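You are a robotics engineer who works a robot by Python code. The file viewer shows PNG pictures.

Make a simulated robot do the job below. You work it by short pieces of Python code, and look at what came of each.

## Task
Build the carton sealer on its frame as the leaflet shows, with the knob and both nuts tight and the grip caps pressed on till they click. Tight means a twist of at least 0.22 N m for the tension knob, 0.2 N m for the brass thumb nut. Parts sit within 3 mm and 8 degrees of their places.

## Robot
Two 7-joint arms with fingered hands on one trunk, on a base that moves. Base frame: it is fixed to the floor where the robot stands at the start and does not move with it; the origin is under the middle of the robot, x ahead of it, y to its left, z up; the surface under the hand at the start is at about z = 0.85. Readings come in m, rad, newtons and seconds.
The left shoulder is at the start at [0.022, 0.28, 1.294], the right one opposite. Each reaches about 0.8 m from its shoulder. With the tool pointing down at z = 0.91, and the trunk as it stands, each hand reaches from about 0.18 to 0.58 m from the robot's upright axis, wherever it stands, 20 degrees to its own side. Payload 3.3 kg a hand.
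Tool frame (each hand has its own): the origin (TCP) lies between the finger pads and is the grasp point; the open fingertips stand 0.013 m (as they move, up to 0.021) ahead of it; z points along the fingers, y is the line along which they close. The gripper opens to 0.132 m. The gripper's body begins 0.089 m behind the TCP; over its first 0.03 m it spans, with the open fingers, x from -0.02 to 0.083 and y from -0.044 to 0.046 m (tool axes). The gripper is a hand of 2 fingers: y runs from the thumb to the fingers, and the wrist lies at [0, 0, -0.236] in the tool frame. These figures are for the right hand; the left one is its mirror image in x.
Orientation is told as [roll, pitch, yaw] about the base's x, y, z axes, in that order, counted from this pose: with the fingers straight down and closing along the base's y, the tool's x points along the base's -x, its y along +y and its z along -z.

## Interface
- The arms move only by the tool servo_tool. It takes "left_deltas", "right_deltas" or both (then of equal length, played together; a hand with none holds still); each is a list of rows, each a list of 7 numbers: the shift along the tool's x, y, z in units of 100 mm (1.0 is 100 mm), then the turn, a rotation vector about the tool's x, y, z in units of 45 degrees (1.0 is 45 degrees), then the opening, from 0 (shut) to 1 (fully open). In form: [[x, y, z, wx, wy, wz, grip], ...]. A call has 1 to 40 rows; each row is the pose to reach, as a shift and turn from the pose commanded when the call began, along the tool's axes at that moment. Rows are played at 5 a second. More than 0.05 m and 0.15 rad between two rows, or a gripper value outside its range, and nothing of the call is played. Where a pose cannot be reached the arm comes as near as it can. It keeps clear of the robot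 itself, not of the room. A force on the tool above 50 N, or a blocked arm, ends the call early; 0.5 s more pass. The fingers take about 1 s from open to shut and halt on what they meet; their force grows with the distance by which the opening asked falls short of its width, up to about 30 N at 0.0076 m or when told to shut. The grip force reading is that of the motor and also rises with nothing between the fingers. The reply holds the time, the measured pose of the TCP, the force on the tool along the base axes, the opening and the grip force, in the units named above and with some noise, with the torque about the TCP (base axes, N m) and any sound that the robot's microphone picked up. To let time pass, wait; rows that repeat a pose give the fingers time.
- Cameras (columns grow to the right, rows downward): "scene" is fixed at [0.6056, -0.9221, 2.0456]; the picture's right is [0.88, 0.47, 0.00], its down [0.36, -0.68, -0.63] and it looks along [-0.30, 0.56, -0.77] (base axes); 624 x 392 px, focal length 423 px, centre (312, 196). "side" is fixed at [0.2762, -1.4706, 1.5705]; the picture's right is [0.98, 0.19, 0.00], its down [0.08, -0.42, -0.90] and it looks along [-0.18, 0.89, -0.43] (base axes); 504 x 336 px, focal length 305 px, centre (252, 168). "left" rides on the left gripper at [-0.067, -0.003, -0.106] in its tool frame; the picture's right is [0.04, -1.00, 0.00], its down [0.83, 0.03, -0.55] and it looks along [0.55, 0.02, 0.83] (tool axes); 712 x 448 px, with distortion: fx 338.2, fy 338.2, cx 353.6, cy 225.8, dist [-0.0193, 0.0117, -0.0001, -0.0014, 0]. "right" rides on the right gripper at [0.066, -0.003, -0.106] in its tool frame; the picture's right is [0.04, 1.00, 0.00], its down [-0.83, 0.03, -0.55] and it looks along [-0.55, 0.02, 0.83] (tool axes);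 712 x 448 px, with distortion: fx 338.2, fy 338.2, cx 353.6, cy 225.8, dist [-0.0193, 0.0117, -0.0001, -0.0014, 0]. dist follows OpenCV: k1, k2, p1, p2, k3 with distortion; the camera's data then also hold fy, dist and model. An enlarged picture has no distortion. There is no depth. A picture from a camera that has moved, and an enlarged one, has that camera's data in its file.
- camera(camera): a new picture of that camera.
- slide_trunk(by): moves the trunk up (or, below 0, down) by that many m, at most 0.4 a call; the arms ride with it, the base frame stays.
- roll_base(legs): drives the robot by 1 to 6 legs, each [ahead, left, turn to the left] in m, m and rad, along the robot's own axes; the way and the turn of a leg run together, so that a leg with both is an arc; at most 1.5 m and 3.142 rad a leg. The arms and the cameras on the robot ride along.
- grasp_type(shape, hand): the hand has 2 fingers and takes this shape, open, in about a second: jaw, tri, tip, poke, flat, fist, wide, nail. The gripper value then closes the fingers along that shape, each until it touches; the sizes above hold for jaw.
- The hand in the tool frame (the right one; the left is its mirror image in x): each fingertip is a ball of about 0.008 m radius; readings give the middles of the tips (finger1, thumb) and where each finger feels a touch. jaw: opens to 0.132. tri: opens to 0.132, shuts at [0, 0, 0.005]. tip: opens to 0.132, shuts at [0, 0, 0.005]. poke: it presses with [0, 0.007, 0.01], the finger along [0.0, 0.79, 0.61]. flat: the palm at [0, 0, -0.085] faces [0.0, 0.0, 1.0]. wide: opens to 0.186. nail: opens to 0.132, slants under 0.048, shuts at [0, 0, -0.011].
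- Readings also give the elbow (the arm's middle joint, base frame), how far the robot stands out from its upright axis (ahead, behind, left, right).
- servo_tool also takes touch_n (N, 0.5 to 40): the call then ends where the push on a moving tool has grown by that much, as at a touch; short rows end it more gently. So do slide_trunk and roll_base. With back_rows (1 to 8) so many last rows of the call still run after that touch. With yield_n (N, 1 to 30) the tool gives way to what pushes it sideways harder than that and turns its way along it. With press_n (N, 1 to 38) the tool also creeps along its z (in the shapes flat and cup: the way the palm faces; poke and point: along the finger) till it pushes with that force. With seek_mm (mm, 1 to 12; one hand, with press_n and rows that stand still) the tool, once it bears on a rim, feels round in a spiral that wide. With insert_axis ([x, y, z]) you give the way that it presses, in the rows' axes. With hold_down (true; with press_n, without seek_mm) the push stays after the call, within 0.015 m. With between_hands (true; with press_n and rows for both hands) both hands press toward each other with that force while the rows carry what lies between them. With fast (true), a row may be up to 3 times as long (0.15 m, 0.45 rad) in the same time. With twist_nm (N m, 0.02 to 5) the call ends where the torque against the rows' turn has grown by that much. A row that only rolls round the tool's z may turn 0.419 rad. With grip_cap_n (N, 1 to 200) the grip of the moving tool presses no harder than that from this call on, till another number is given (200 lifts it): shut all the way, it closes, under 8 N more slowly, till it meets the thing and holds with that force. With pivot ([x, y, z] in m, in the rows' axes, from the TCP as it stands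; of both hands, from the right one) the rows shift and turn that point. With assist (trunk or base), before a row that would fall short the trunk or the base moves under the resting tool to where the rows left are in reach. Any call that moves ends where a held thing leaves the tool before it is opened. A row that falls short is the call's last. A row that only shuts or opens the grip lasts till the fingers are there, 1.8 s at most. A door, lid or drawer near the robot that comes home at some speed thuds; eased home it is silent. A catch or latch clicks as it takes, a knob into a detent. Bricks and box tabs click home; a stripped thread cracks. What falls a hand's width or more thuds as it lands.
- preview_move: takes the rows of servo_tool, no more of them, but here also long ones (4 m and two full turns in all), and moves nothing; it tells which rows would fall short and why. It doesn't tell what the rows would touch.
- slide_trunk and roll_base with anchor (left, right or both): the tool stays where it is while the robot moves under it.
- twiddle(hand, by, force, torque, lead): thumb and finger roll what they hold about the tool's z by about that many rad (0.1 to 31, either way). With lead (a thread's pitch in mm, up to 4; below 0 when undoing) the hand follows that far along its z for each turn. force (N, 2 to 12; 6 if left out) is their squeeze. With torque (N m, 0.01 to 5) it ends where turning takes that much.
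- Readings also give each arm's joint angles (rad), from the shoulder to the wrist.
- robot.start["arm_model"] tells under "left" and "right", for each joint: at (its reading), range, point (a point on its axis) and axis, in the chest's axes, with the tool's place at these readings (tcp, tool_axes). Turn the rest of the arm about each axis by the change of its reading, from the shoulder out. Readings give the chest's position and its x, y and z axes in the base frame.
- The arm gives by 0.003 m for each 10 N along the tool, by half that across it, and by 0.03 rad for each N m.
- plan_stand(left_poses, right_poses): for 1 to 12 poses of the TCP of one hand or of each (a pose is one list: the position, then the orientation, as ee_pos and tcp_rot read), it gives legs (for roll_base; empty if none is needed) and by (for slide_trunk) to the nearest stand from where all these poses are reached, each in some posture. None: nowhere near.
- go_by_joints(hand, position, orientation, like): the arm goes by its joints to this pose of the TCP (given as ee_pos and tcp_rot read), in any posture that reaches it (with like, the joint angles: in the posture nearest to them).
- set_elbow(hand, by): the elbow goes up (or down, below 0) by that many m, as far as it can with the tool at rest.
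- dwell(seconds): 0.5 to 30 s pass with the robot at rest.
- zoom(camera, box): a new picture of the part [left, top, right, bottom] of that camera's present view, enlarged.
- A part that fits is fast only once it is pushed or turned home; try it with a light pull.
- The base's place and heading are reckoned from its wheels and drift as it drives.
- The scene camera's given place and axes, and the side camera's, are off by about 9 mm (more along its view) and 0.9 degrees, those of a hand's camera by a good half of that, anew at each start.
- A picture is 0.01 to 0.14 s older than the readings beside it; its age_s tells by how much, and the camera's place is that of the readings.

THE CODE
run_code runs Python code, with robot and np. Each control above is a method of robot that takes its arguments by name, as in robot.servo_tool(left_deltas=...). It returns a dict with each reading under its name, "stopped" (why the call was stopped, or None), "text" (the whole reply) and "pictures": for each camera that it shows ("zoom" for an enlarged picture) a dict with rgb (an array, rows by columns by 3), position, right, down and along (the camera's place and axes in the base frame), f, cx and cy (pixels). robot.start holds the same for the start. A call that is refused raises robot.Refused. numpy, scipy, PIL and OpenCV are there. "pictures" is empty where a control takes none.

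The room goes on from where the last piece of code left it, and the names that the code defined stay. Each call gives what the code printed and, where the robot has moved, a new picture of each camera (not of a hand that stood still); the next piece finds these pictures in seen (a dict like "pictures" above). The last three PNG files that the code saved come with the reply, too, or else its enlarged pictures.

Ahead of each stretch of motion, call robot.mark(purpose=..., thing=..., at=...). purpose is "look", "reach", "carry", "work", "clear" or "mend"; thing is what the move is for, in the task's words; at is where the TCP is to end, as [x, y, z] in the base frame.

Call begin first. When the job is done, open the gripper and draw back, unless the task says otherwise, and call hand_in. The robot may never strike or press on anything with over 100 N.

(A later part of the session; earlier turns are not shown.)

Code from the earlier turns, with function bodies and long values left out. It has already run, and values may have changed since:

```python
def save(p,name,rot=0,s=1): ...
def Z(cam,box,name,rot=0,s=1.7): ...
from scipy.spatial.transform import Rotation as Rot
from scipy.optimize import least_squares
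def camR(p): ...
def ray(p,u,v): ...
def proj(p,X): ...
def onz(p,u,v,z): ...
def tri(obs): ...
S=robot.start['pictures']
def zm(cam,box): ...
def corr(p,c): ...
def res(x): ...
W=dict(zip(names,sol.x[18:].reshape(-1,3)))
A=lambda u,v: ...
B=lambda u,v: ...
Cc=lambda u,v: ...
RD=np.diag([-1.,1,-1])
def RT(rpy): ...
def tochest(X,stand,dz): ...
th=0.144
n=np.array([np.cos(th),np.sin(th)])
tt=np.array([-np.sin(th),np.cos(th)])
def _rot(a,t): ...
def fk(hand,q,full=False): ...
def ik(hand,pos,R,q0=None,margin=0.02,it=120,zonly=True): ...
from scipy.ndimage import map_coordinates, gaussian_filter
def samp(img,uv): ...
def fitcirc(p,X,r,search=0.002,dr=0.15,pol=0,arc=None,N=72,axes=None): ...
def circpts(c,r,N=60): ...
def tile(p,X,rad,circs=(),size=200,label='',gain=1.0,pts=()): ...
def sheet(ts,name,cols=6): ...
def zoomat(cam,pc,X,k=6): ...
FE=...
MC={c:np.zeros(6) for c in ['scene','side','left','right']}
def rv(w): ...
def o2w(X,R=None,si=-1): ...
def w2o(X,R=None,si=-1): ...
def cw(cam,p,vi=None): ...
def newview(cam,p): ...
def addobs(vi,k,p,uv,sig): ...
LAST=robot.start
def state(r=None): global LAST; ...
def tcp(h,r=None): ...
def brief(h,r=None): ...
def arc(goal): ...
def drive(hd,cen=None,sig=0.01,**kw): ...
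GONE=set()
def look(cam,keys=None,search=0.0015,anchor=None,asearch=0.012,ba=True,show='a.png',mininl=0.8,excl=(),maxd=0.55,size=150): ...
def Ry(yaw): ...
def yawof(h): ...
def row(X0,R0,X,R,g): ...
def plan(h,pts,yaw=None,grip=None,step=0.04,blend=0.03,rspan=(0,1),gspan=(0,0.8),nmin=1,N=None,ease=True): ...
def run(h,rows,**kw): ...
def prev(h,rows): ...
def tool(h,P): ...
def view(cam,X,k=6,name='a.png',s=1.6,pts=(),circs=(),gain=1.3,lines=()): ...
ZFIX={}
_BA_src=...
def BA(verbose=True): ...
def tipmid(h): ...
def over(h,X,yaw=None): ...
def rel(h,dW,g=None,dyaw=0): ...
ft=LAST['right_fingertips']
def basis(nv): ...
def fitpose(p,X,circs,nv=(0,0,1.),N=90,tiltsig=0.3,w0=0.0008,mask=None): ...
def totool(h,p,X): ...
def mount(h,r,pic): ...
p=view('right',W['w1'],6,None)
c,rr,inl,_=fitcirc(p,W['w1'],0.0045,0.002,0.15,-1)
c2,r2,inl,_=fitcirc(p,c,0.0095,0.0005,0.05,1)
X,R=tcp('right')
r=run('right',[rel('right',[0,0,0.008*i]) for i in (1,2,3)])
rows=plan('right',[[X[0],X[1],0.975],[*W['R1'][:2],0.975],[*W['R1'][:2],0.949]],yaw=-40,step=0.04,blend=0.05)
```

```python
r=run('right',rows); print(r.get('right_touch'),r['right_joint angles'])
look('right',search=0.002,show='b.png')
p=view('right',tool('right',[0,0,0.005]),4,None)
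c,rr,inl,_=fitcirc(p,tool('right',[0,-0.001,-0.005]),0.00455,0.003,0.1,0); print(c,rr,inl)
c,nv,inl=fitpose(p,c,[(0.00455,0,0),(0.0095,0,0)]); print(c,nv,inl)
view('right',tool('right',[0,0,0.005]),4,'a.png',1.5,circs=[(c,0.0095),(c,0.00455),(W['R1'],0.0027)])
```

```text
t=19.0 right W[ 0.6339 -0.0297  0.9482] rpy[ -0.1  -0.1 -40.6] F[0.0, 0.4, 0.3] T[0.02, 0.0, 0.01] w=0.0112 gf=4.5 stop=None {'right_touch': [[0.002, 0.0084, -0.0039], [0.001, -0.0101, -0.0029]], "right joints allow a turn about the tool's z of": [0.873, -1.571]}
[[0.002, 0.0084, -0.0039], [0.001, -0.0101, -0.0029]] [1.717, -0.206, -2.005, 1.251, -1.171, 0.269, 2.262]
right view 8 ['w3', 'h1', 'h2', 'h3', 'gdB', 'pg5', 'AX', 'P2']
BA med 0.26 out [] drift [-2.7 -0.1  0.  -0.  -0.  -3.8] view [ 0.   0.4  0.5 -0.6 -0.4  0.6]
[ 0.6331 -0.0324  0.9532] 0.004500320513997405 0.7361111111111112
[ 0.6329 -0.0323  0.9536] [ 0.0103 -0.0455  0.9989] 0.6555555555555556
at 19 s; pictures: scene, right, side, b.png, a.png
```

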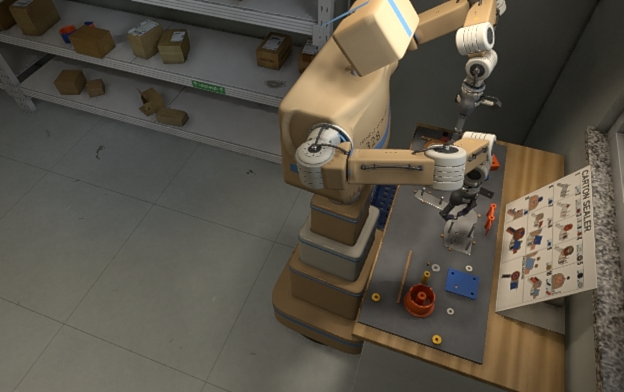

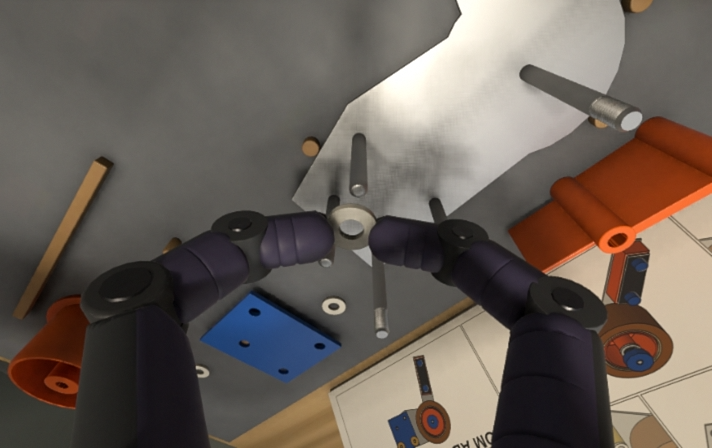

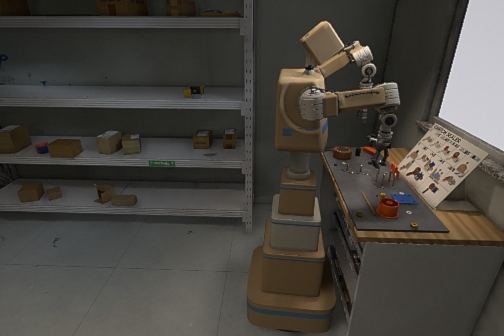

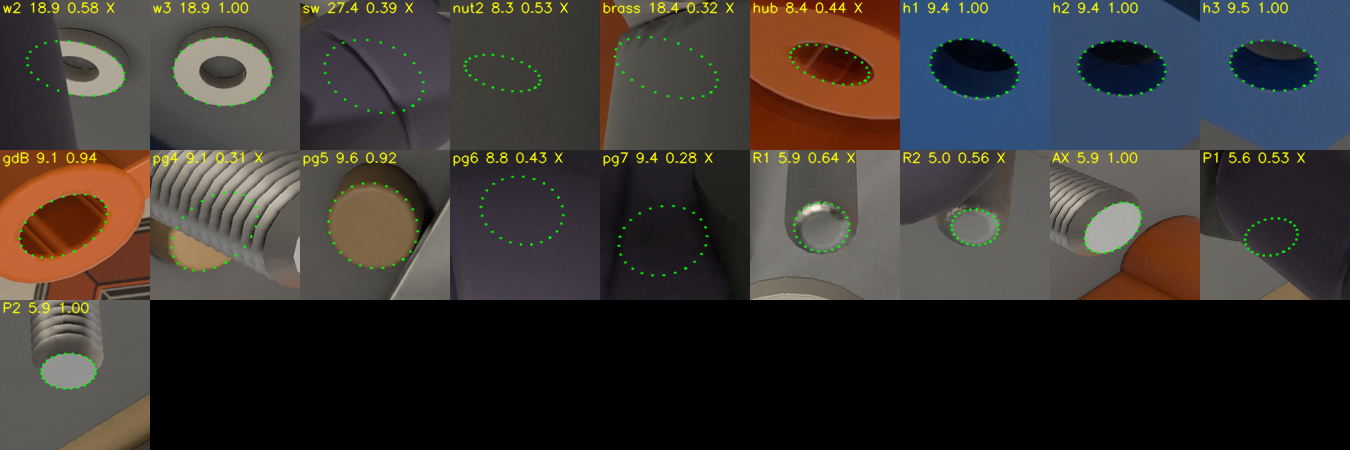

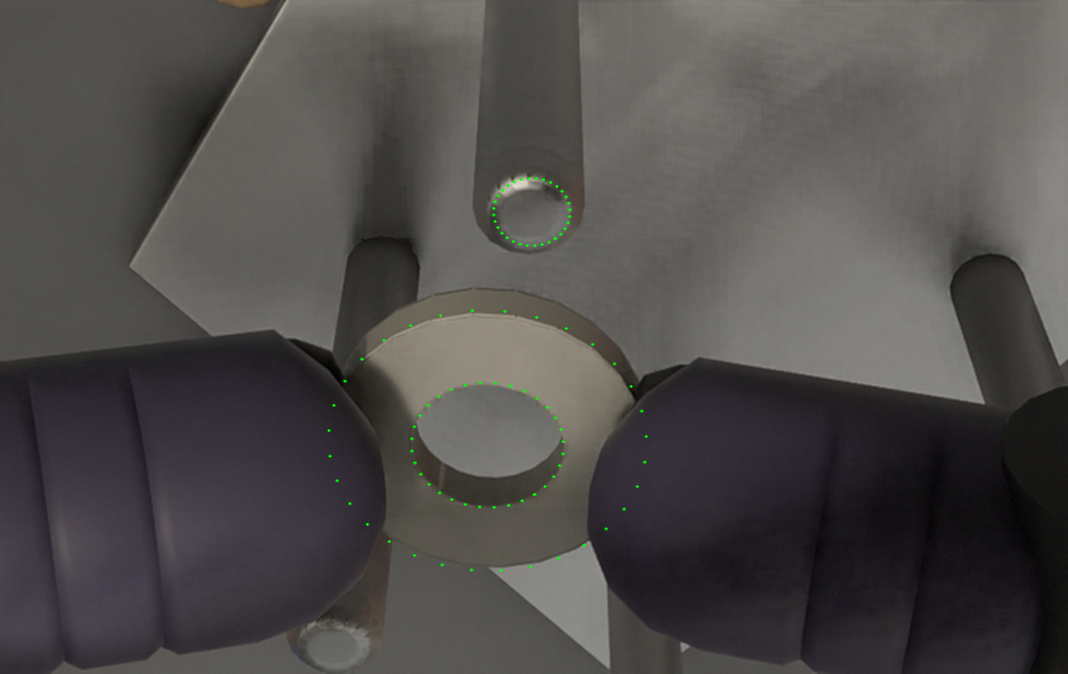

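```python
def fitpin(p,X,r=0.004,rho=0.0018,L=0.02,w0=0.0012,mask=None,freez=False):
    """silhouette of an upright round-ended pin, top centre near X"""
    X=np.array(X,float); img=gaussian_filter(np.sqrt(p['rgb'].astype(np.float32)/255),(1,1,0)); px=np.linalg.norm(X-p['position'])/p['f']; up=np.array([0,0,1.])
    for w in (w0,w0/2,max(w0/4,2.5*px)):
        v=X-p['position']; v/=np.linalg.norm(v); hz=v*[1,1,0]; hz/=np.linalg.norm(hz); sd=np.cross(up,hz); P=[];Nn=[]
        for z in np.linspace(rho+0.001,L,20):
            for s in(1,-1): P.append(X-up*z+s*r*sd);Nn.append(s*sd)
        m=np.cross(sd,v); m*=np.sign(m[2])
        for a in np.linspace(-1.45,1.45,30):
            nn=np.cos(a)*m+np.sin(a)*sd; hh=nn*[1,1,0]; hh/=np.linalg.norm(hh); P.append(X-up*rho+(r-rho)*hh+rho*nn);Nn.append(nn)
        P=np.array(P);Nn=np.array(Nn); s=np.linspace(-w,w,41); Q=P[:,None]+s[None,:,None]*Nn[:,None]; hh=max(px*.7,s[1]-s[0])
        g=np.linalg.norm(samp(img,proj(p,Q-Nn[:,None]*hh))-samp(img,proj(p,Q+Nn[:,None]*hh)),axis=-1); i=g.argmax(1); ok=(i>0)&(i<40)
        if mask is not None: ok&=mask(P)
        ds=s[i]; so=least_squares(lambda x:(Nn[ok,:2]@x-ds[ok])/px,[0,0],loss='cauchy',f_scale=1.0,x_scale=1e-3); X[:2]+=so.x
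    return X,float((np.abs(so.fun)<2).sum()/len(P))
def here(h):
    """tool pose from the hand camera's reported place (less noisy)"""
    return cw(h,robot.camera(camera=h)['pictures'][h])
p=view('right',tool('right',[0,0,0.005]),4,None)
Xp,inl=fitpin(p,W['R1']); print(Xp,inl,W['R1'])
d=Xp-c; print(d); d[2]=Xp[2]+0.006-c[2]
r=run('right',[rel('right',d*[1,1,0.5]),rel('right',d*[1,1,0.85]),rel('right',d)])
p=view('right',tool('right',[0,0,0.0]),5,None)
c2,nv,inl=fitpose(p,fitcirc(p,c+d,0.00455,0.0015,0.05,0)[0],[(0.00455,0,0),(0.0095,0,0)],nv); print(c2,nv,inl)
view('right',tool('right',[0,0,0.0]),5,'a.png',1.3,circs=[(c2,0.0095),(c2,0.00455),(Xp,0.0023)])
view('scene',c2,6,'b.png',1.6,gain=1.5)
```

```text
[ 0.6335 -0.0299  0.9263] 1.0 [ 0.6335 -0.0297  0.9263]
[ 0.0006  0.0024 -0.0272]
t=19.8 right W[ 0.6347 -0.0281  0.9282] rpy[ -0.1  -0.2 -40.6] F[-0.6, 0.9, 0.4] T[0.02, 0.0, 0.02] w=0.0112 gf=5.0 stop=None {'right_touch': [[0.0017, 0.0079, -0.0034], [0.0007, -0.0099, -0.0029]], "right joints allow a turn about the tool's z of": [0.873, -1.222]}
[ 0.635  -0.0314  0.9326] [ 0.0045 -0.0431  0.9991] 0.6444444444444445
at 20 s; pictures: scene, right, side, a.png, b.png
```

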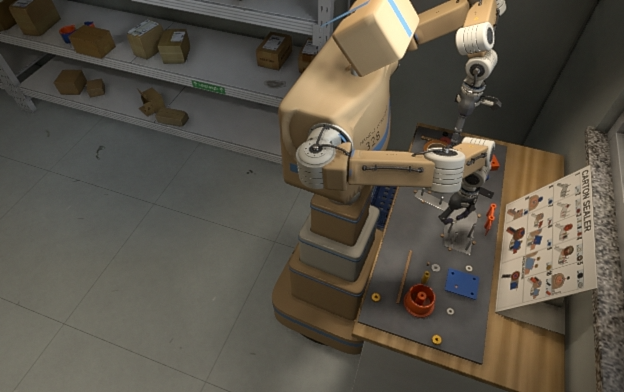

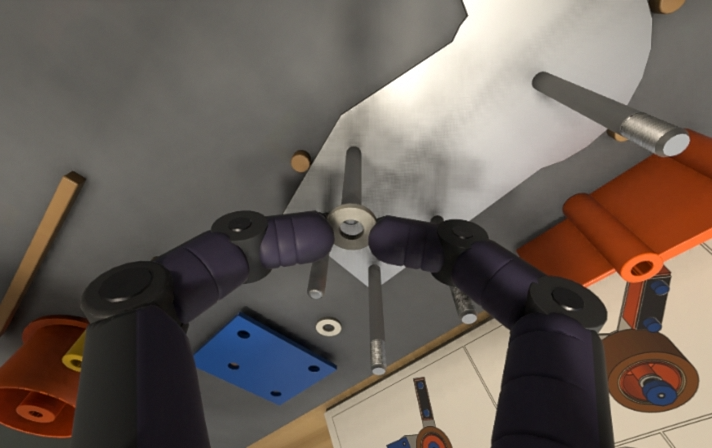

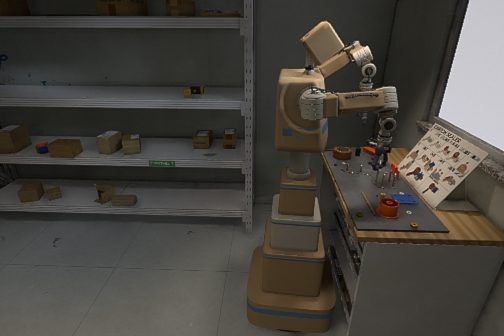

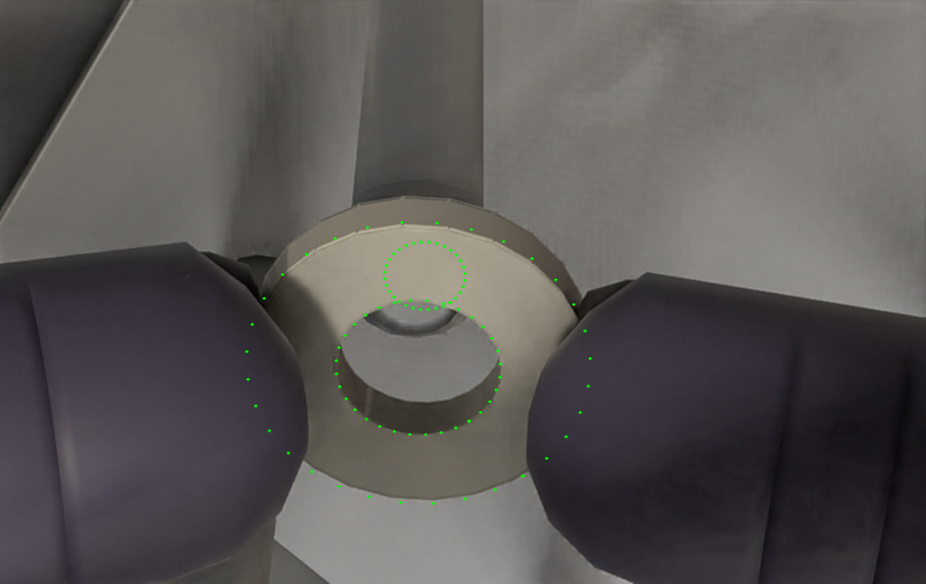

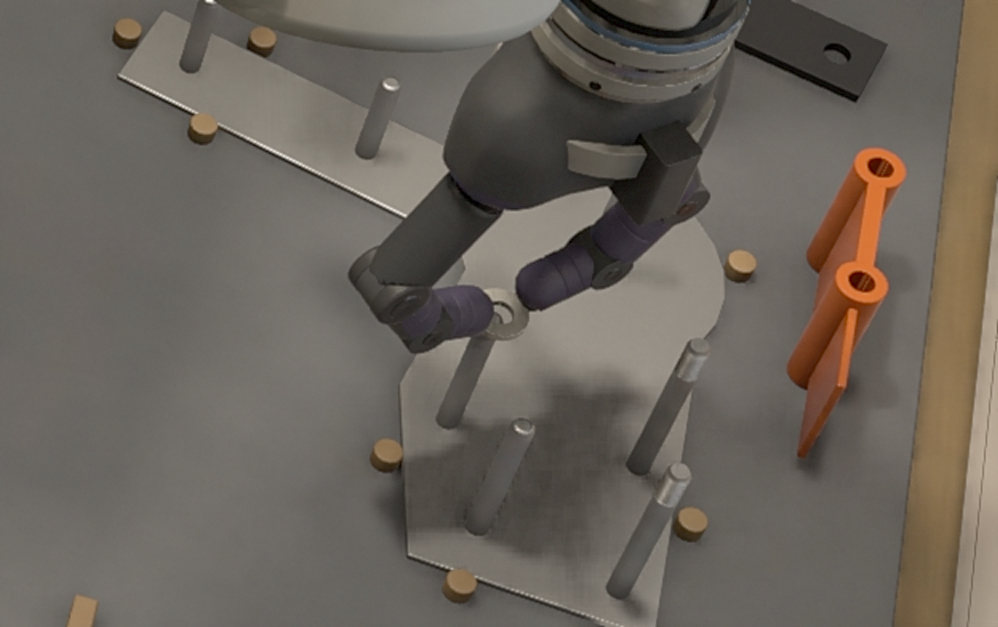

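```python
def occl(p,c,r0,r1,th=0.003):
    """mask: points whose sight line misses a ring of radii r0..r1 with top centre c and thickness th"""
    def m(P):
        ok=np.ones(len(P),bool)
        for z in (c[2],c[2]-th/2,c[2]-th):
            t=(z-p['position'][2])/(P[:,2]-p['position'][2]); Q=p['position']+t[:,None]*(P-p['position']); d=np.linalg.norm(Q[:,:2]-c[:2],axis=1); ok&=(d<r0-0.0003)|(d>r1+0.0005)
        return ok
    return m
p=view('right',tool('right',[0,0,0.005]),4,None)
c2,nv,inl=fitpose(p,c2,[(0.00455,0,0),(0.0095,0,0)],nv)
Xp2,inl=fitpin(p,Xp+[0.0005,-0.0008,0],L=0.03,mask=occl(p,c2,0.00455,0.0095)); print(c2,Xp2,inl,(Xp2-c2)*1000)
view('right',tool('right',[0,0,0.005]),4,'a.png',1.2,circs=[(c2,0.00455),(Xp2,0.0023),(Xp2-[0,0,0.0018],0.004)])
```

```text
[ 0.6348 -0.0313  0.9329] [ 0.6339 -0.0311  0.9263] 0.5857142857142857 [-0.8955  0.1848 -6.5574]
at 20 s; pictures: a.png
```

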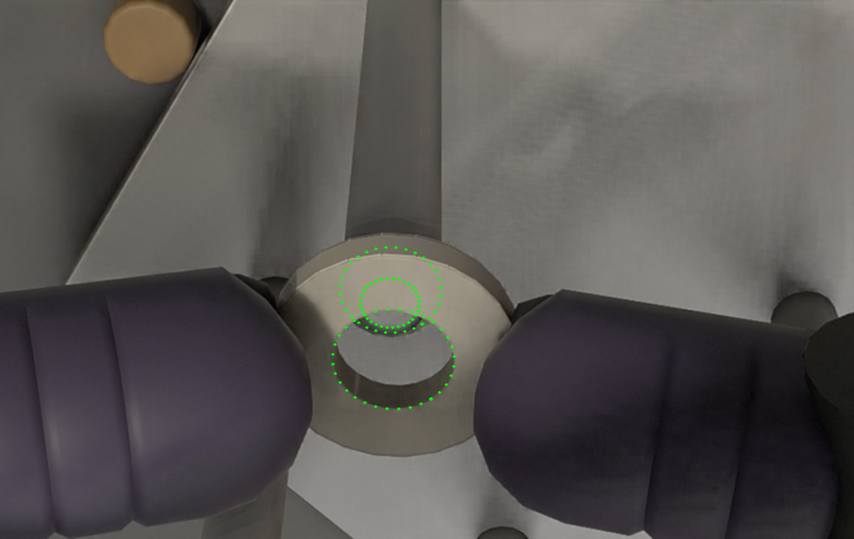

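```python
X,R=tcp('right'); dz=0.8635-X[2]; cxy=np.array([-0.0007,0.0001,0])
zs=[-0.001,-0.004,-0.008]+list(np.linspace(-0.013,dz,11))
r=run('right',[rel('right',cxy+[0,0,z]) for z in zs],touch_n=3); print(r.get('right_touch'))
view('right',tool('right',[0,0,0.0]),3,'a.png',1.2)
```

```text
t=21.8 right W[ 0.6361 -0.0257  0.9068] rpy[ -0.1  -0.2 -40.6] F[-2.0, -0.9, -1.1] T[0.01, -0.03, -0.03] w=0.0111 gf=5.3 stop=stopped in row 8 (right hand): the force on the tool changed by as much as was asked; the commanded pose now lies on the row's line, as far along as the tool got {'right_touch': [[0.0009, 0.0075, -0.0037], [0.0007, -0.0105, -0.0036]], "right joints allow a turn about the tool's z of": [1.047, -1.047], 'stopped in row 8 (right hand)': "the force on the tool changed by as much as was asked; the commanded pose now lies on the row's line, as far along as the tool got"}
[[0.0009, 0.0075, -0.0037], [0.0007, -0.0105, -0.0036]]
at 22 s; pictures: scene, right, side, a.png
```

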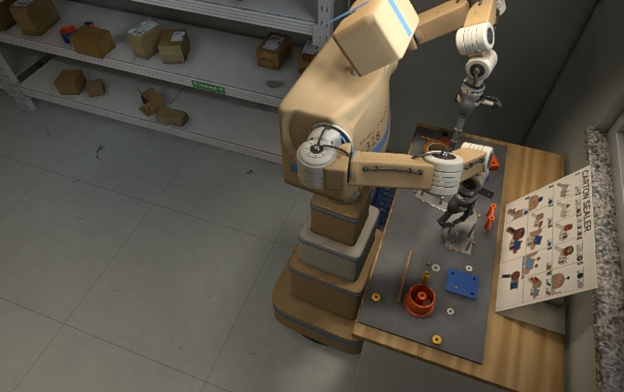

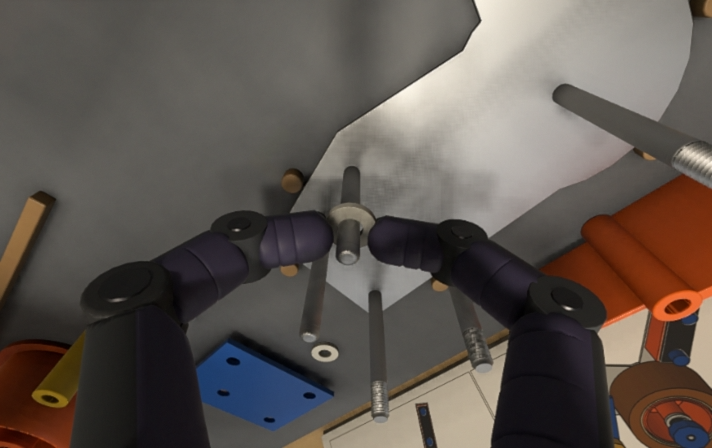

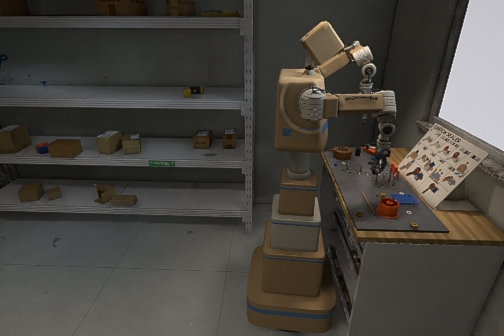

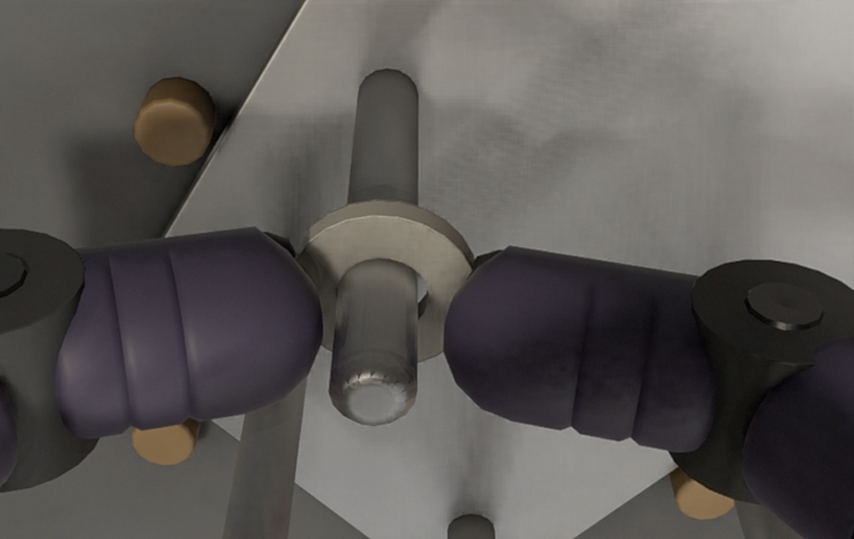

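```python
print(LAST['right_joint angles'],LAST['chest position'],LAST['robot x, y, heading'])
X,R=tcp('right'); dz=0.8635-X[2]; cxy=np.array([-0.0015,-0.0017,0])
zs=list(np.linspace(-0.002,dz,10))
r=run('right',[rel('right',cxy+[0,0,z]) for z in zs],touch_n=5); print(r.get('right_touch'))
print(LAST['right_joint angles'],LAST['chest position'],LAST['robot x, y, heading'])
view('right',tool('right',[0,0,0.0]),3,'a.png',1.2)
```

```text
[1.609, -0.246, -2.066, 1.14, -1.121, 0.227, 2.213] [0.2536, -0.0371, 1.2956] [0.2507, -0.0335, 0.081]
t=24.7 right W[ 0.6319 -0.0296  0.8638] rpy[ -0.1  -0.2 -40.6] F[0.9, 0.6, -0.2] T[0.0, -0.03, 0.02] w=0.0097 gf=5.1 stop=stopped in row 10 (right hand): the force on the tool changed by as much as was asked; the commanded pose now lies on the row's line, as far along as the tool got {'right_touch': [[0.0004, 0.0067, -0.0095], [-0.0002, -0.0072, -0.0041]], "right joints allow a turn about the tool's z of": [1.222, -0.698], 'stopped in row 10 (right hand)': "the force on the tool changed by as much as was asked; the commanded pose now lies on the row's line, as far along as the tool got"}
[[0.0004, 0.0067, -0.0095], [-0.0002, -0.0072, -0.0041]]
[1.504, -0.271, -2.122, 1.052, -1.07, 0.187, 2.173] [0.254, -0.0369, 1.2956] [0.2507, -0.0335, 0.081]
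at 25 s; pictures: scene, right, side, a.png
```

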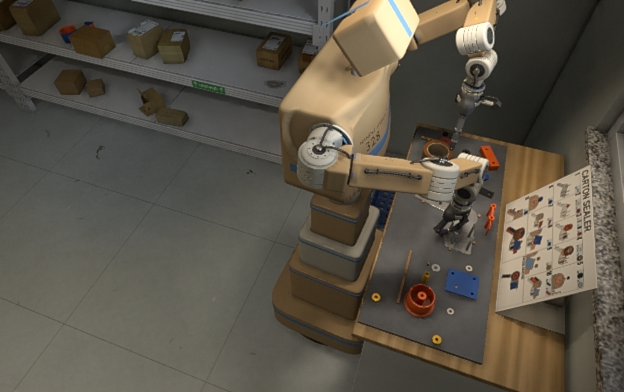

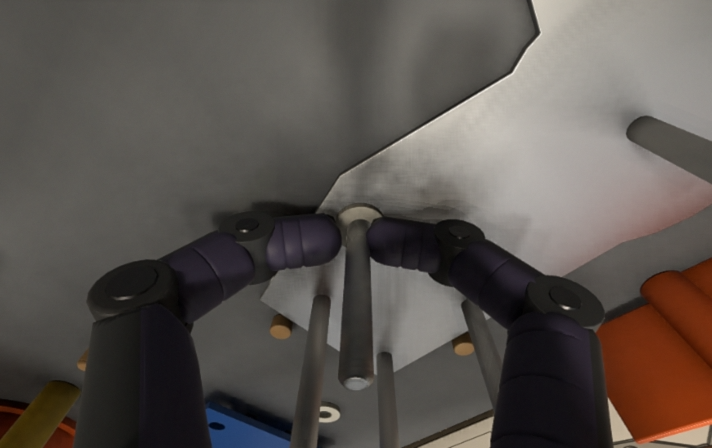

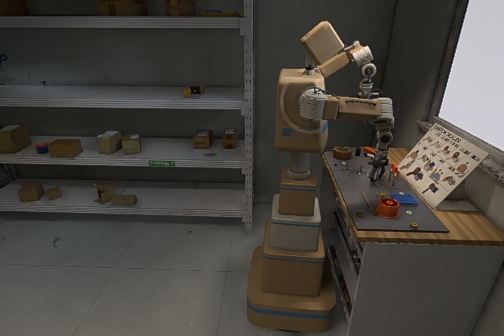

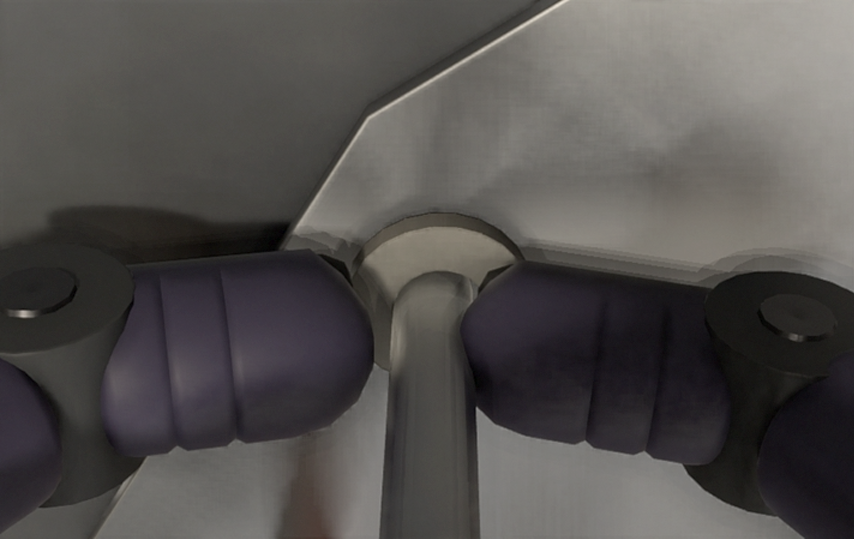

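```python
X,R=tcp('right')
bx,by,bh=LAST['robot x, y, heading']; CEN=o2w([bx,by,0])[:2]; print(CEN)
def brel(x,y,z):
    bx,by,bh=LAST['robot x, y, heading']; c,s=np.cos(bh),np.sin(bh); return o2w([bx+c*x-s*y,by+s*x+c*y,z])
park=brel(0.29,-0.31,1.02)
robot.mark(purpose='clear',thing='white washer',at=list(map(float,w2o(park))))
g=0.030/0.132
rows=[rel('right',[0,0,0.001],g)]*2+plan('right',[[X[0]+0.001,X[1]+0.001,0.99],park],yaw=-40,step=0.04,blend=0.04)
for q in rows: q[6]=g
prev('right',rows)
r=run('right',rows)
view('scene',W['R1']-[0,0,0.04],6,'a.png',1.4)
```

```text
[ 0.248  -0.0336]
14 rows: every row is in reach
right fingertips at the last pose, as now bent (base frame): [[0.574, -0.31, 1.032], [0.559, -0.328, 1.032]]
t=29.1 right W[ 0.5641 -0.322   1.0215] rpy[ -0.2   0.1 -39.5] F[-0.5, -0.3, 0.5] T[-0.01, -0.02, 0.04] w=0.0299 gf=0.1 stop=None {"right joints allow a turn about the tool's z of": [0.873, -5.061]}
at 29 s; pictures: scene, right, side, a.png
```

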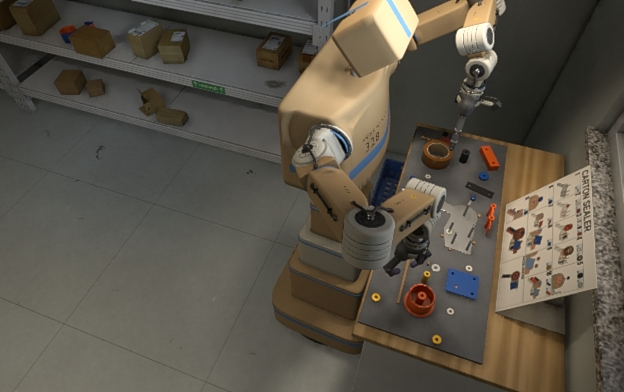

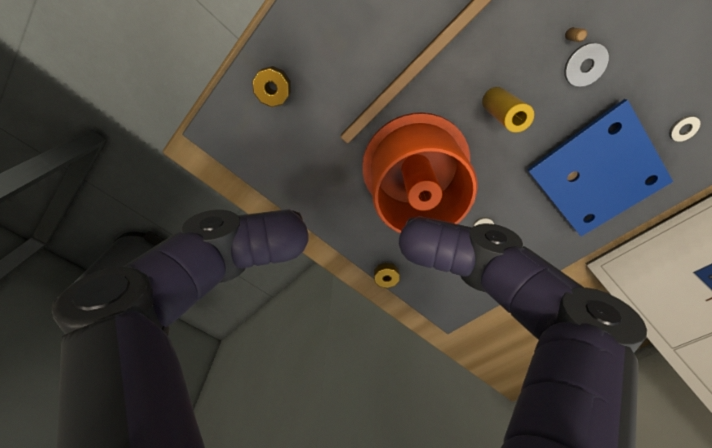

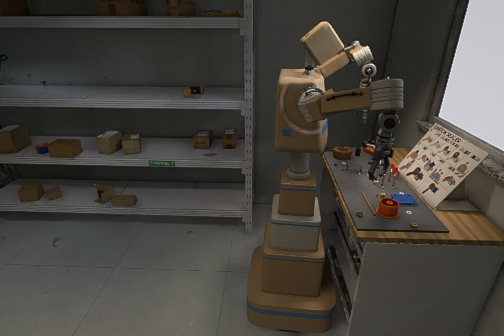

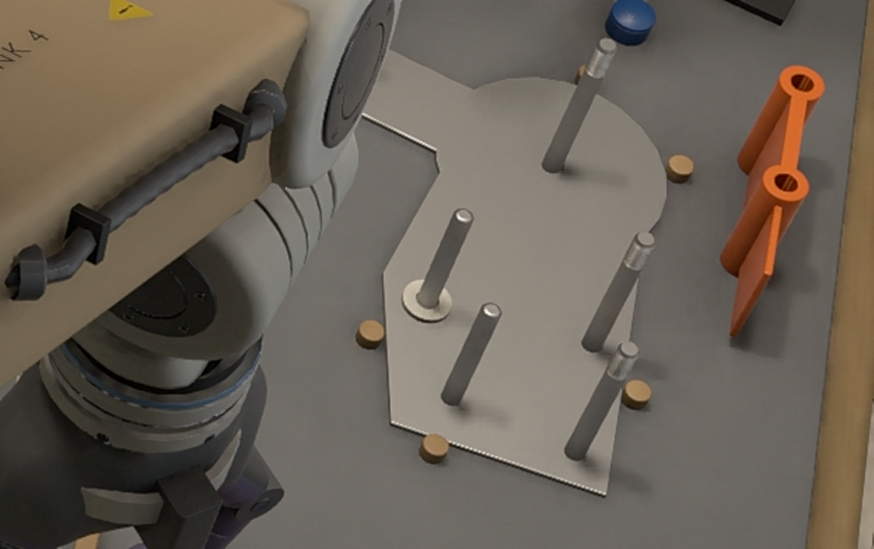

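```python
exec(_BA_src.replace('[.0003]*3+[.001]*3','[.0005]*3+[.0012]*3'))
look('right',search=0.002,show=None)
# has the frame shifted in its pegs?
def pins(cam='scene',ks=('G1','G2','R1','R2','AX','P1','P2')):
    pc=cw(cam,robot.camera(camera=cam)['pictures'][cam]); out={}
    for k in ks:
        p=cw(cam,zoomat(cam,pc,W[k],6)); c,rr,inl,_=fitcirc(p,W[k],FE[k][0],0.002,0.08,FE[k][1]); out[k]=c; print(k,((c-W[k])*1000)[:2].round(1),round(inl,2),end='; ')
    print(); return out
pins()
def stand(nn,t_,deg): return np.r_[n*nn+tt*t_,th+np.radians(deg)]
def reach(h,st,Xs):
    out=[]
    for X in Xs:
        p,Rz=tochest(X,st,0); best=9
        for q0 in (None,LAST[h+'_joint angles'],np.array([1.6,0.6,-2.1,1.6,-1.1,0.,0])):
            q,e=ik(h,p,RT([0,0,0]),q0,margin=0.05); best=min(best,e)
            if e<3e-4: break
        out.append(int(best*1000))
    return out
LP=[(*W[k][:2],z) for k,z in [('w4',.86),('w4',.98),('disc',.86),('disc',.99),('blk',.9),('blk',1.0),('R2',.86),('R2',1.0),('AX',.86),('AX',1.0),('spring',.86),('spring',.99)]]
for s_ in [(0.24,-0.18,-6),(0.24,-0.16,-8),(0.24,-0.2,-3)]: print(s_,reach('left',stand(*s_),LP))
save(np.zeros((8,8,3),np.uint8),'a.png')
```

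```text
right view 9 ['w3', 'sw', 'nut2', 'brass', 'hub', 'h1', 'h2', 'h3']
BA med 0.24 out [] drift [-3.   0.3  0.  -0.   0.  -3.4] view [-0.2  0.6  0.1  0.2  0.8  1.1]
G1 [ 0.  -2.7] 0.5; G2 [1.9 2. ] 0.42; R1 [ 0.5 -0.1] 0.93; R2 [ 0.8 -0.1] 1.0; AX [0.3 0.1] 1.0; P1 [0.6 0.2] 0.85; P2 [0.8 0.2] 0.9; 
(0.24, -0.18, -6) [0, 4, 0, 14, 0, 0, 0, 0, 0, 0, 0, 0]
(0.24, -0.16, -8) [0, 11, 0, 22, 0, 0, 0, 0, 0, 0, 0, 0]
(0.24, -0.2, -3) [0, 0, 0, 0, 0, 0, 0, 0, 0, 0, 0, 8]
at 29 s; pictures: a.png
```

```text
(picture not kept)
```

```python
PIN={k:W[k].copy() for k in ('G1','G2','R1','R2','AX','P1','P2')}
for k,dx in (('R1',.0005),('R2',.0007),('AX',.0003),('P1',.0006),('P2',.0007)): PIN[k][0]+=dx
GONE|=set(PIN)
SL=stand(0.238,-0.195,-4)
robot.mark(purpose='reach',thing='white washer',at=list(map(float,w2o(W['w4']))))
drive(SL[2],SL[:2],sig=0.005)
r=state(robot.grasp_type(shape='nail',hand='left'))
look('left',anchor=['w4'],search=0.002,show='a.png',ba=False)
look('right',anchor=['nut2'],search=0.002,show=None)
BA(2)
print(LAST['left_joint angles'],tcp('left')[0])
for yw in (-15,165):
    rows=plan('left',[W['w4']+[0,0,0.12],W['w4']+[0,0,0.04]],yaw=yw,grip=0.028/0.132,step=0.045,blend=0.06); prev('left',rows)
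```

```text
None [0.2642, -0.1652, 0.074] 31.0
anchor w4 [ 2.5 -1.9  0. ] 19.1 1.0
left view 10 ['w4', 'nut1', 'brass', 'tape', 'pg1', 'pg2', 'pg3']
anchor nut2 [ 0.3 -0.3  0. ] 8.9 0.96
right view 11 ['w2', 'nut2', 'hub']
BA med 0.26 out [] drift [-4.3  1.  -0.  -0.   0.  -3.1] view [ 0.4 -0.3 -0.  -0.7 -0.4 -0.7]
BA med 0.26 out [] drift [-4.3  1.  -0.  -0.   0.  -3.1] view [ 0.4 -0.3 -0.  -0.7 -0.4 -0.7]
  left [ 5.9 -2.6 10.1 -3.2  5.1 -8.8] +- [1.  1.1 0.8 2.2 1.6 1.6]
  right [  1.5  -2.   -0.1 -11.7 -17.8  -0.8] +- [0.6 0.6 0.5 1.  1.2 1.4]
[2.136, 0.379, -1.614, 2.065, -1.463, 0.532, -1.438] [0.5568 0.0151 1.1397]
8 rows: every row is in reach
left fingertips at the last pose, as now bent (base frame): [[0.514, 0.246, 0.901], [0.476, 0.102, 0.901]]
21 rows: every row is in reach
left fingertips at the last pose, as now bent (base frame): [[0.476, 0.103, 0.901], [0.514, 0.247, 0.901]]
at 32 s; pictures: scene, right, left, side, a.png
```

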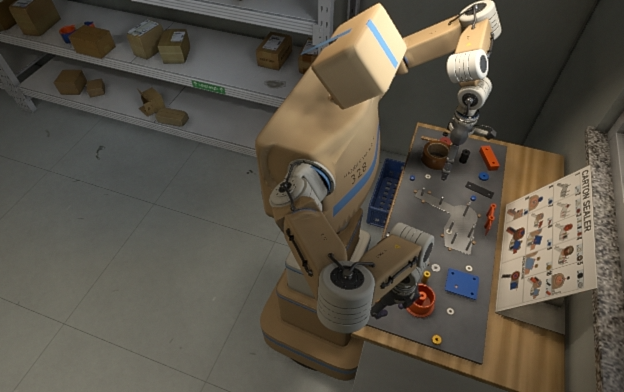

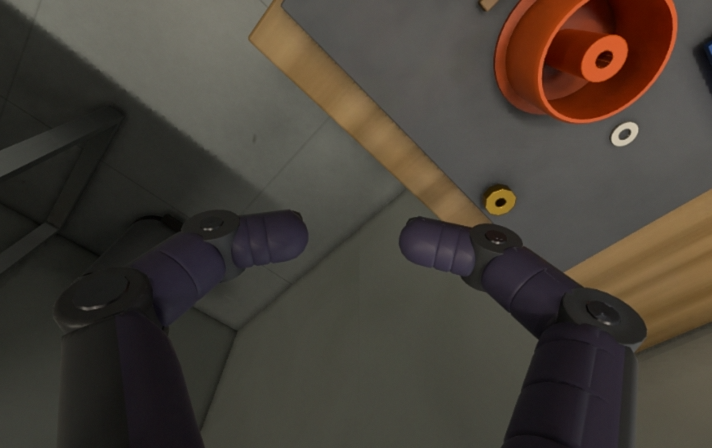

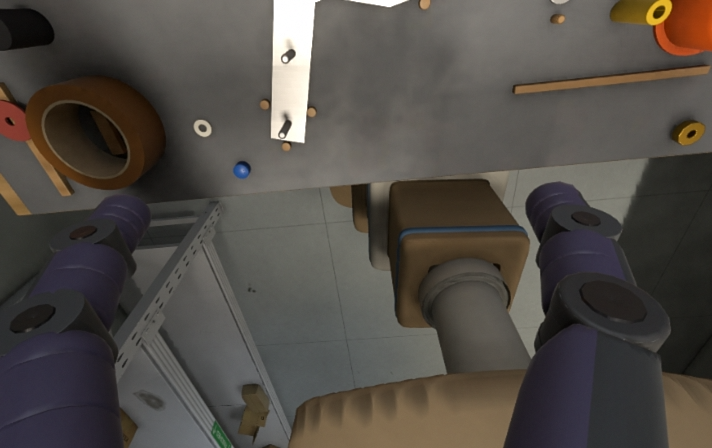

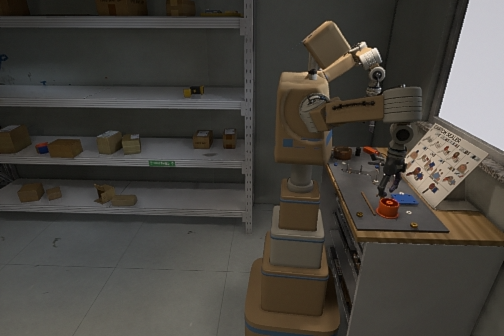

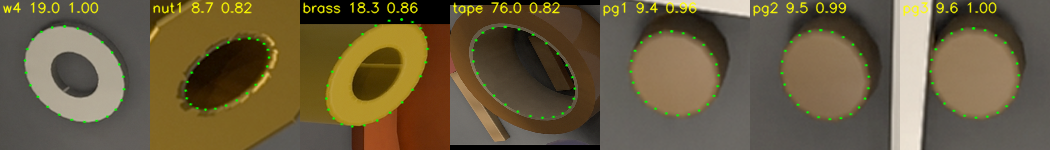

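```python
rows=plan('left',[W['w4']+[0.01,-0.02,0.13],W['w4']+[0,0,0.09],W['w4']+[0,0,0.025]],yaw=80,grip=0.027/0.132,step=0.04,blend=0.05,rspan=(0,0.75),gspan=(0,0.6))
pr=prev('left',rows)
if 'every row' in pr['text']:
    r=run('left',rows); print(r['left_fingertips'],r['left_joint angles'])
    look('left',anchor=['w4'],asearch=0.006,search=0.002,show=None,ba=False); BA(2)
    ft=LAST['left_fingertips']
    view('left',tool('left',[0,0,0.005]),3,'a.png',1.3,pts=[tool('left',f) for f in ft],circs=[(W['w4'],0.0095)],gain=1.6)
    print(W['w4'],tool('left',tipmid('left')))
    print(mount('left',LAST,robot.camera(camera='left')['pictures']['left'])[1])
```

```text
14 rows: every row is in reach
left fingertips at the last pose, as now bent (base frame): [[0.422, 0.187, 0.886], [0.569, 0.162, 0.886]]
t=35.1 left W[0.4939 0.1751 0.8902] rpy[ 0.2  0.2 80. ] F[0.4, -0.6, -0.5] T[0.01, 0.02, 0.0] w=0.0287 gf=0.1 stop=None {"left joints allow a turn about the tool's z of": [2.443, -3.491]}
[[-0.0001, 0.0221, -0.0094], [-0.0004, -0.0233, -0.0116]] [1.646, 0.904, -2.169, 2.251, -1.105, -0.297, -0.555]
anchor w4 [-1.2  0.9  0. ] 19.1 0.99
left view 12 ['w4']
BA med 0.26 out [] drift [-4.   1.2 -0.  -0.   0.  -3.5] view [ 0.2 -0.1  0.  -0.1 -0.1  0.1]
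  left [ 6.1 -1.8 10.5 -2.9  5.4 -9.6] +- [0.7 0.7 0.7 2.1 1.6 1.4]
  right [  1.4  -2.2  -0.2 -11.6 -17.3  -1.4] +- [0.6 0.6 0.5 1.  1.  1.2]
[0.4931 0.1744 0.8653] [0.4951 0.1753 0.9007]
[-0.0658 -0.0014 -0.1062]
at 35 s; pictures: scene, left, side, a.png
```

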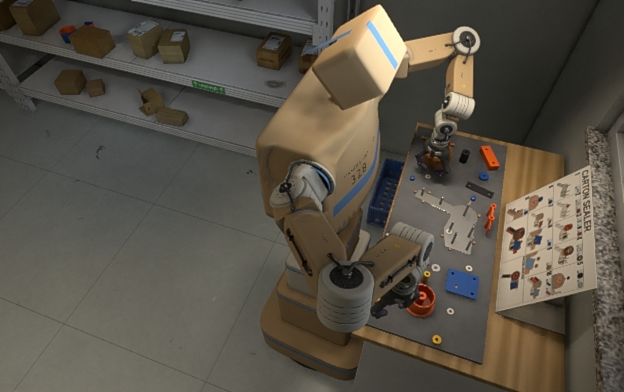

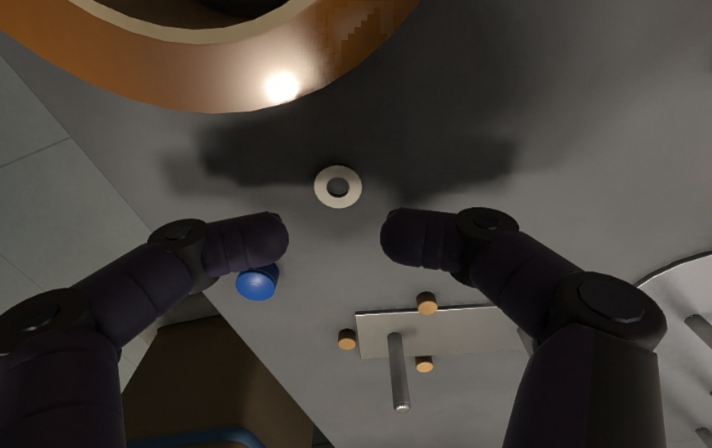

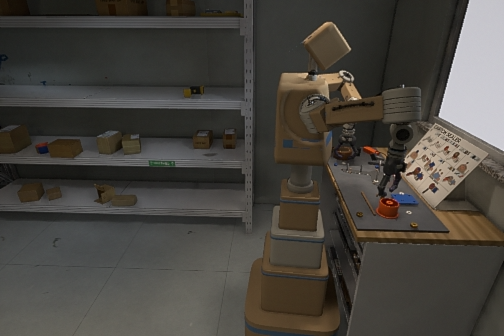

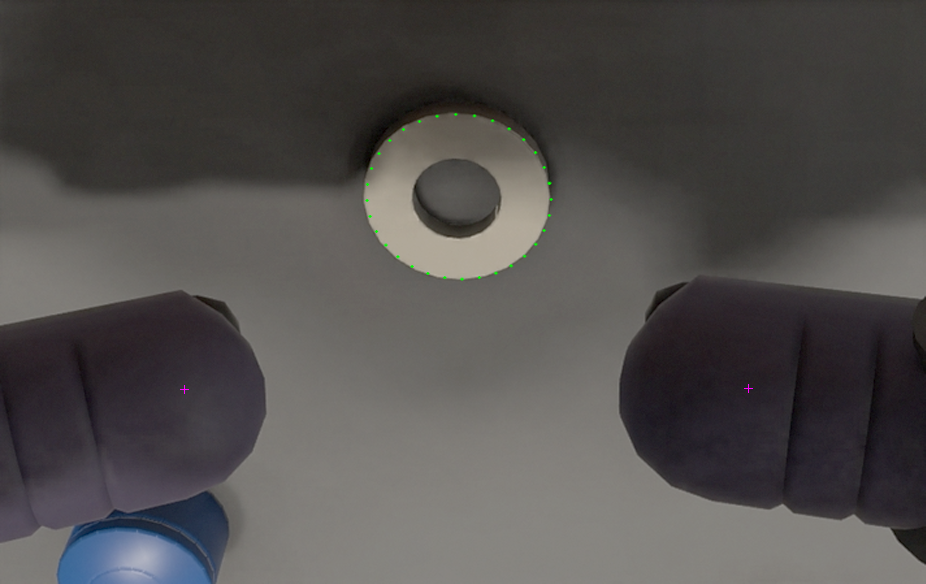

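```python
def orth(R): U,_,Vt=np.linalg.svd(R); return U@Vt
MOUNT={'right':(orth(np.array([[0.0401,-0.8325,-0.5527],[0.9992,0.0343,0.021],[0.0015,-0.553,0.8331]])),np.array([0.066,-0.003,-0.106])),
       'left':(orth(np.array([[0.0397,0.833,0.552],[-0.9992,0.0328,0.0218],[0.0,-0.5523,0.8336]])),np.array([-0.066,-0.003,-0.106]))}
def ctool(h,p):
    """tool pose implied by the corrected picture p"""
    Rm,tm=MOUNT[h]; Rc=camR(p); Rtc=Rm@rv(MC[h][3:]); ttc=tm+Rm@MC[h][:3]; R=Rc@Rtc.T; return p['position']-R@ttc,R
ts=[]
for h in('left','right'):
    p=view(h,tool(h,[0,0,-0.011]),3,None); X,R=ctool(h,p); w=LAST[h+'_grip_width']/2+0.008
    for s in(1,-1):
        c0=X+R@[0,s*w,-0.011]; v=c0-p['position']; v/=np.linalg.norm(v); ex=-s*R[:,1]; ex=ex-v*(ex@v); ex/=np.linalg.norm(ex); ey=np.cross(v,ex); ey*=np.sign(ey[2])
        c,rr,inl,_=fitcirc(p,c0,0.0087,0.003,0.1,-1,arc=(-0.5,1.5),axes=(ex,ey)); print(h,s,(R.T@(c-X)*1000).round(1),round(rr*1000,2),inl,round(w*1000,1))
save(np.zeros((8,8,3),np.uint8),'a.png')
```

```text
left 1 [ -0.1  21.3 -10.5] 7.95 0.7777777777777778 22.4
left -1 [ -0.1 -23.9 -11.2] 8.71 0.9305555555555556 22.4
right 1 [ -1.1  22.6 -11.7] 8.11 0.9583333333333334 22.9
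right -1 [ -0.7 -25.2 -12. ] 8.59 0.9583333333333334 22.9
at 35 s; pictures: a.png
```

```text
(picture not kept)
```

```python
GP={'left':np.array([0,-0.001,0]),'right':np.array([-0.0007,-0.001,0])}
MAT=0.8622
def pic(h,X,rad):
    full=robot.camera(camera=h)['pictures'][h]; pc=cw(h,full); k=float(np.clip(224/(338*rad/np.linalg.norm(X-pc['position'])),1.05,6)); return cw(h,zoomat(h,pc,X,k))
def offset(h,X,r,pol=0,search=0.003,show='a.png',dr=0.06,arc=None):
    """how far the grasp point must go to stand over the circle near X"""
    p=pic(h,X,r*1.3+0.006); c,rr,inl,_=fitcirc(p,X,r,search,dr,pol,arc=arc); Xt,R=ctool(h,p); d=c-(Xt+R@GP[h])
    print('part',c,'dia',round(rr*2000,2),'inl',round(inl,2),'d',(d*1000).round(1))
    if show: save(tile(p,c,r*1.3+0.004,[(c,rr)],size=260,gain=1.5),show)
    return d,inl,c
def down(h,d,dz,step=0.014,g=None):
    """rows: take out the sideways error d early, go down by dz with an eased end"""
    n_=max(2,int(np.ceil(abs(dz)/step))+1); v=np.ones(n_); v[-1]=0.45; u=np.cumsum(v)/v.sum()
    return [rel(h,np.r_[np.array(d[:2])*min(1,2*(i+1)/n_),dz*u[i]],g) for i in range(n_)]
def nailpick(h,d,zs=MAT,cap=5):
    z=tcp(h)[0][2]; run(h,down(h,d,zs-0.0022-z))
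    r=run(h,[rel(h,[0,0,0])]*3+[rel(h,[0,0,0],0.0)]*2,press_n=3,grip_cap_n=cap); print(r.get(h+'_touch')); return r
def brief(h,r=None):
    r=r or LAST; X,R=tcp(h,r); e=Rot.from_matrix(R@RD).as_euler('xyz',degrees=True)
    ex={k:v for k,v in r.items() if k not in robot.start and k!='pictures' and not k.startswith('stopped in') and 'joints allow' not in k and not k.startswith({'left':'right','right':'left'}[h])}
    print(f"t={r['t']} {h} W{X} rpy{e.round(1)} F{r[h+'_contact_force']} T{r[h+'_torque']} w={r[h+'_grip_width']} gf={r[h+'_grip_force']} stop={str(r['stopped'])[:110]}",ex)
d,inl,c=offset('left',W['w4'],0.0095,1,show=None)
nailpick('left',d)
view('left',tool('left',[0,0,-0.005]),4,'a.png',1.0,gain=1.6)
```

```text
part [0.4929 0.1745 0.8653] dia 19.13 inl 0.96 d [ -0.5  -0.8 -25.1]
t=36.9 left W[0.4931 0.1744 0.8595] rpy[ 0.2  0.1 80. ] F[-0.8, 0.0, -0.9] T[0.01, 0.01, 0.01] w=0.0291 gf=0.0 stop=None {}
t=38.4 left W[0.4932 0.1737 0.8586] rpy[ 0.1  0.1 80. ] F[0.4, 0.4, 3.8] T[0.02, -0.02, -0.04] w=0.0143 gf=0.6 stop=None {'left_mean force': [0.24, 0.05, 2.11], 'left_touch': [[0.0004, 0.0104, -0.0038], [0.0008, -0.0143, -0.0043]]}
[[0.0004, 0.0104, -0.0038], [0.0008, -0.0143, -0.0043]]
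at 38 s; pictures: scene, left, side, a.png
```

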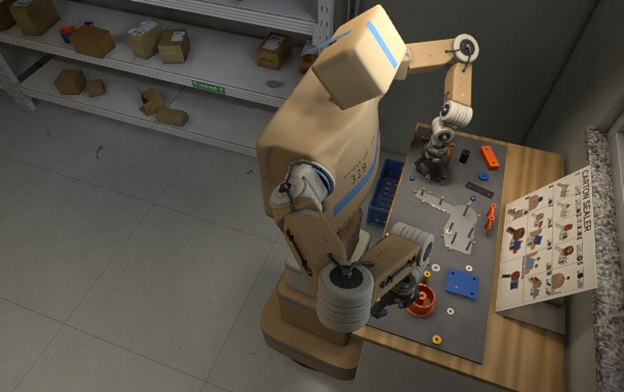

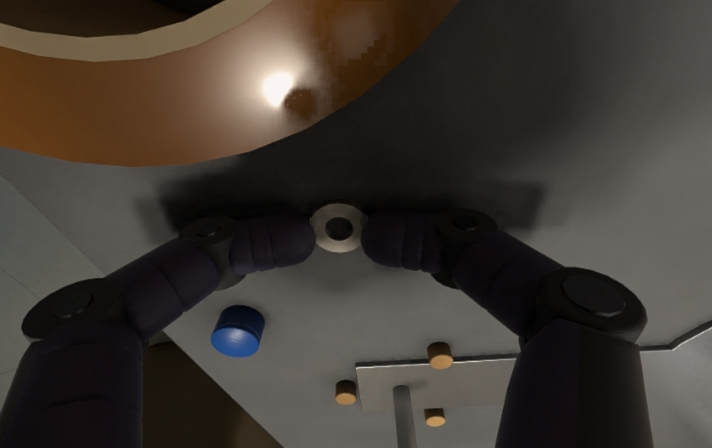

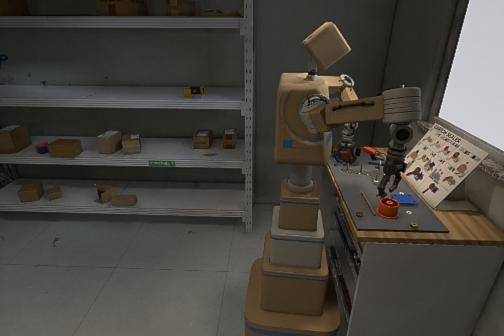

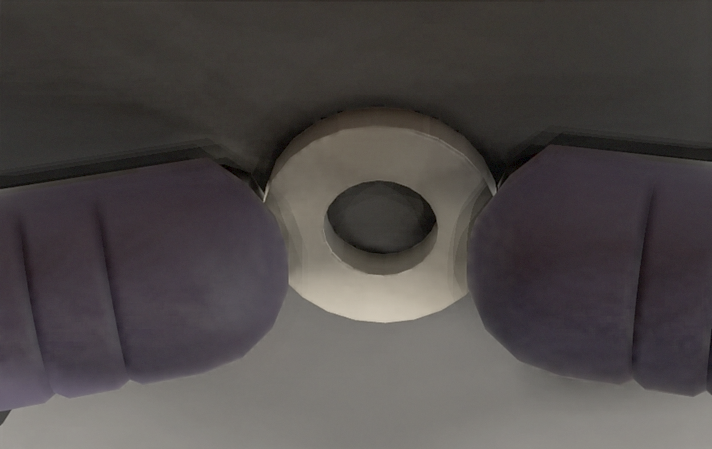

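```python
r=run('left',[rel('left',[0,0,0],0.0)]*2,press_n=3,grip_cap_n=5)
view('left',tool('left',[0,0,-0.005]),4,'a.png',0.8,gain=1.6)
```

```text
t=39.0 left W[0.4933 0.1733 0.8596] rpy[ 0.1  0.1 80. ] F[0.7, -0.7, 1.7] T[-0.02, -0.05, 0.04] w=0.0122 gf=5.1 stop=None {'left_mean force': [0.38, -0.32, 1.56], 'left_touch': [[-0.0019, 0.0075, -0.0046], [0.0004, -0.0109, -0.0051]]}
at 39 s; pictures: scene, side, a.png
```

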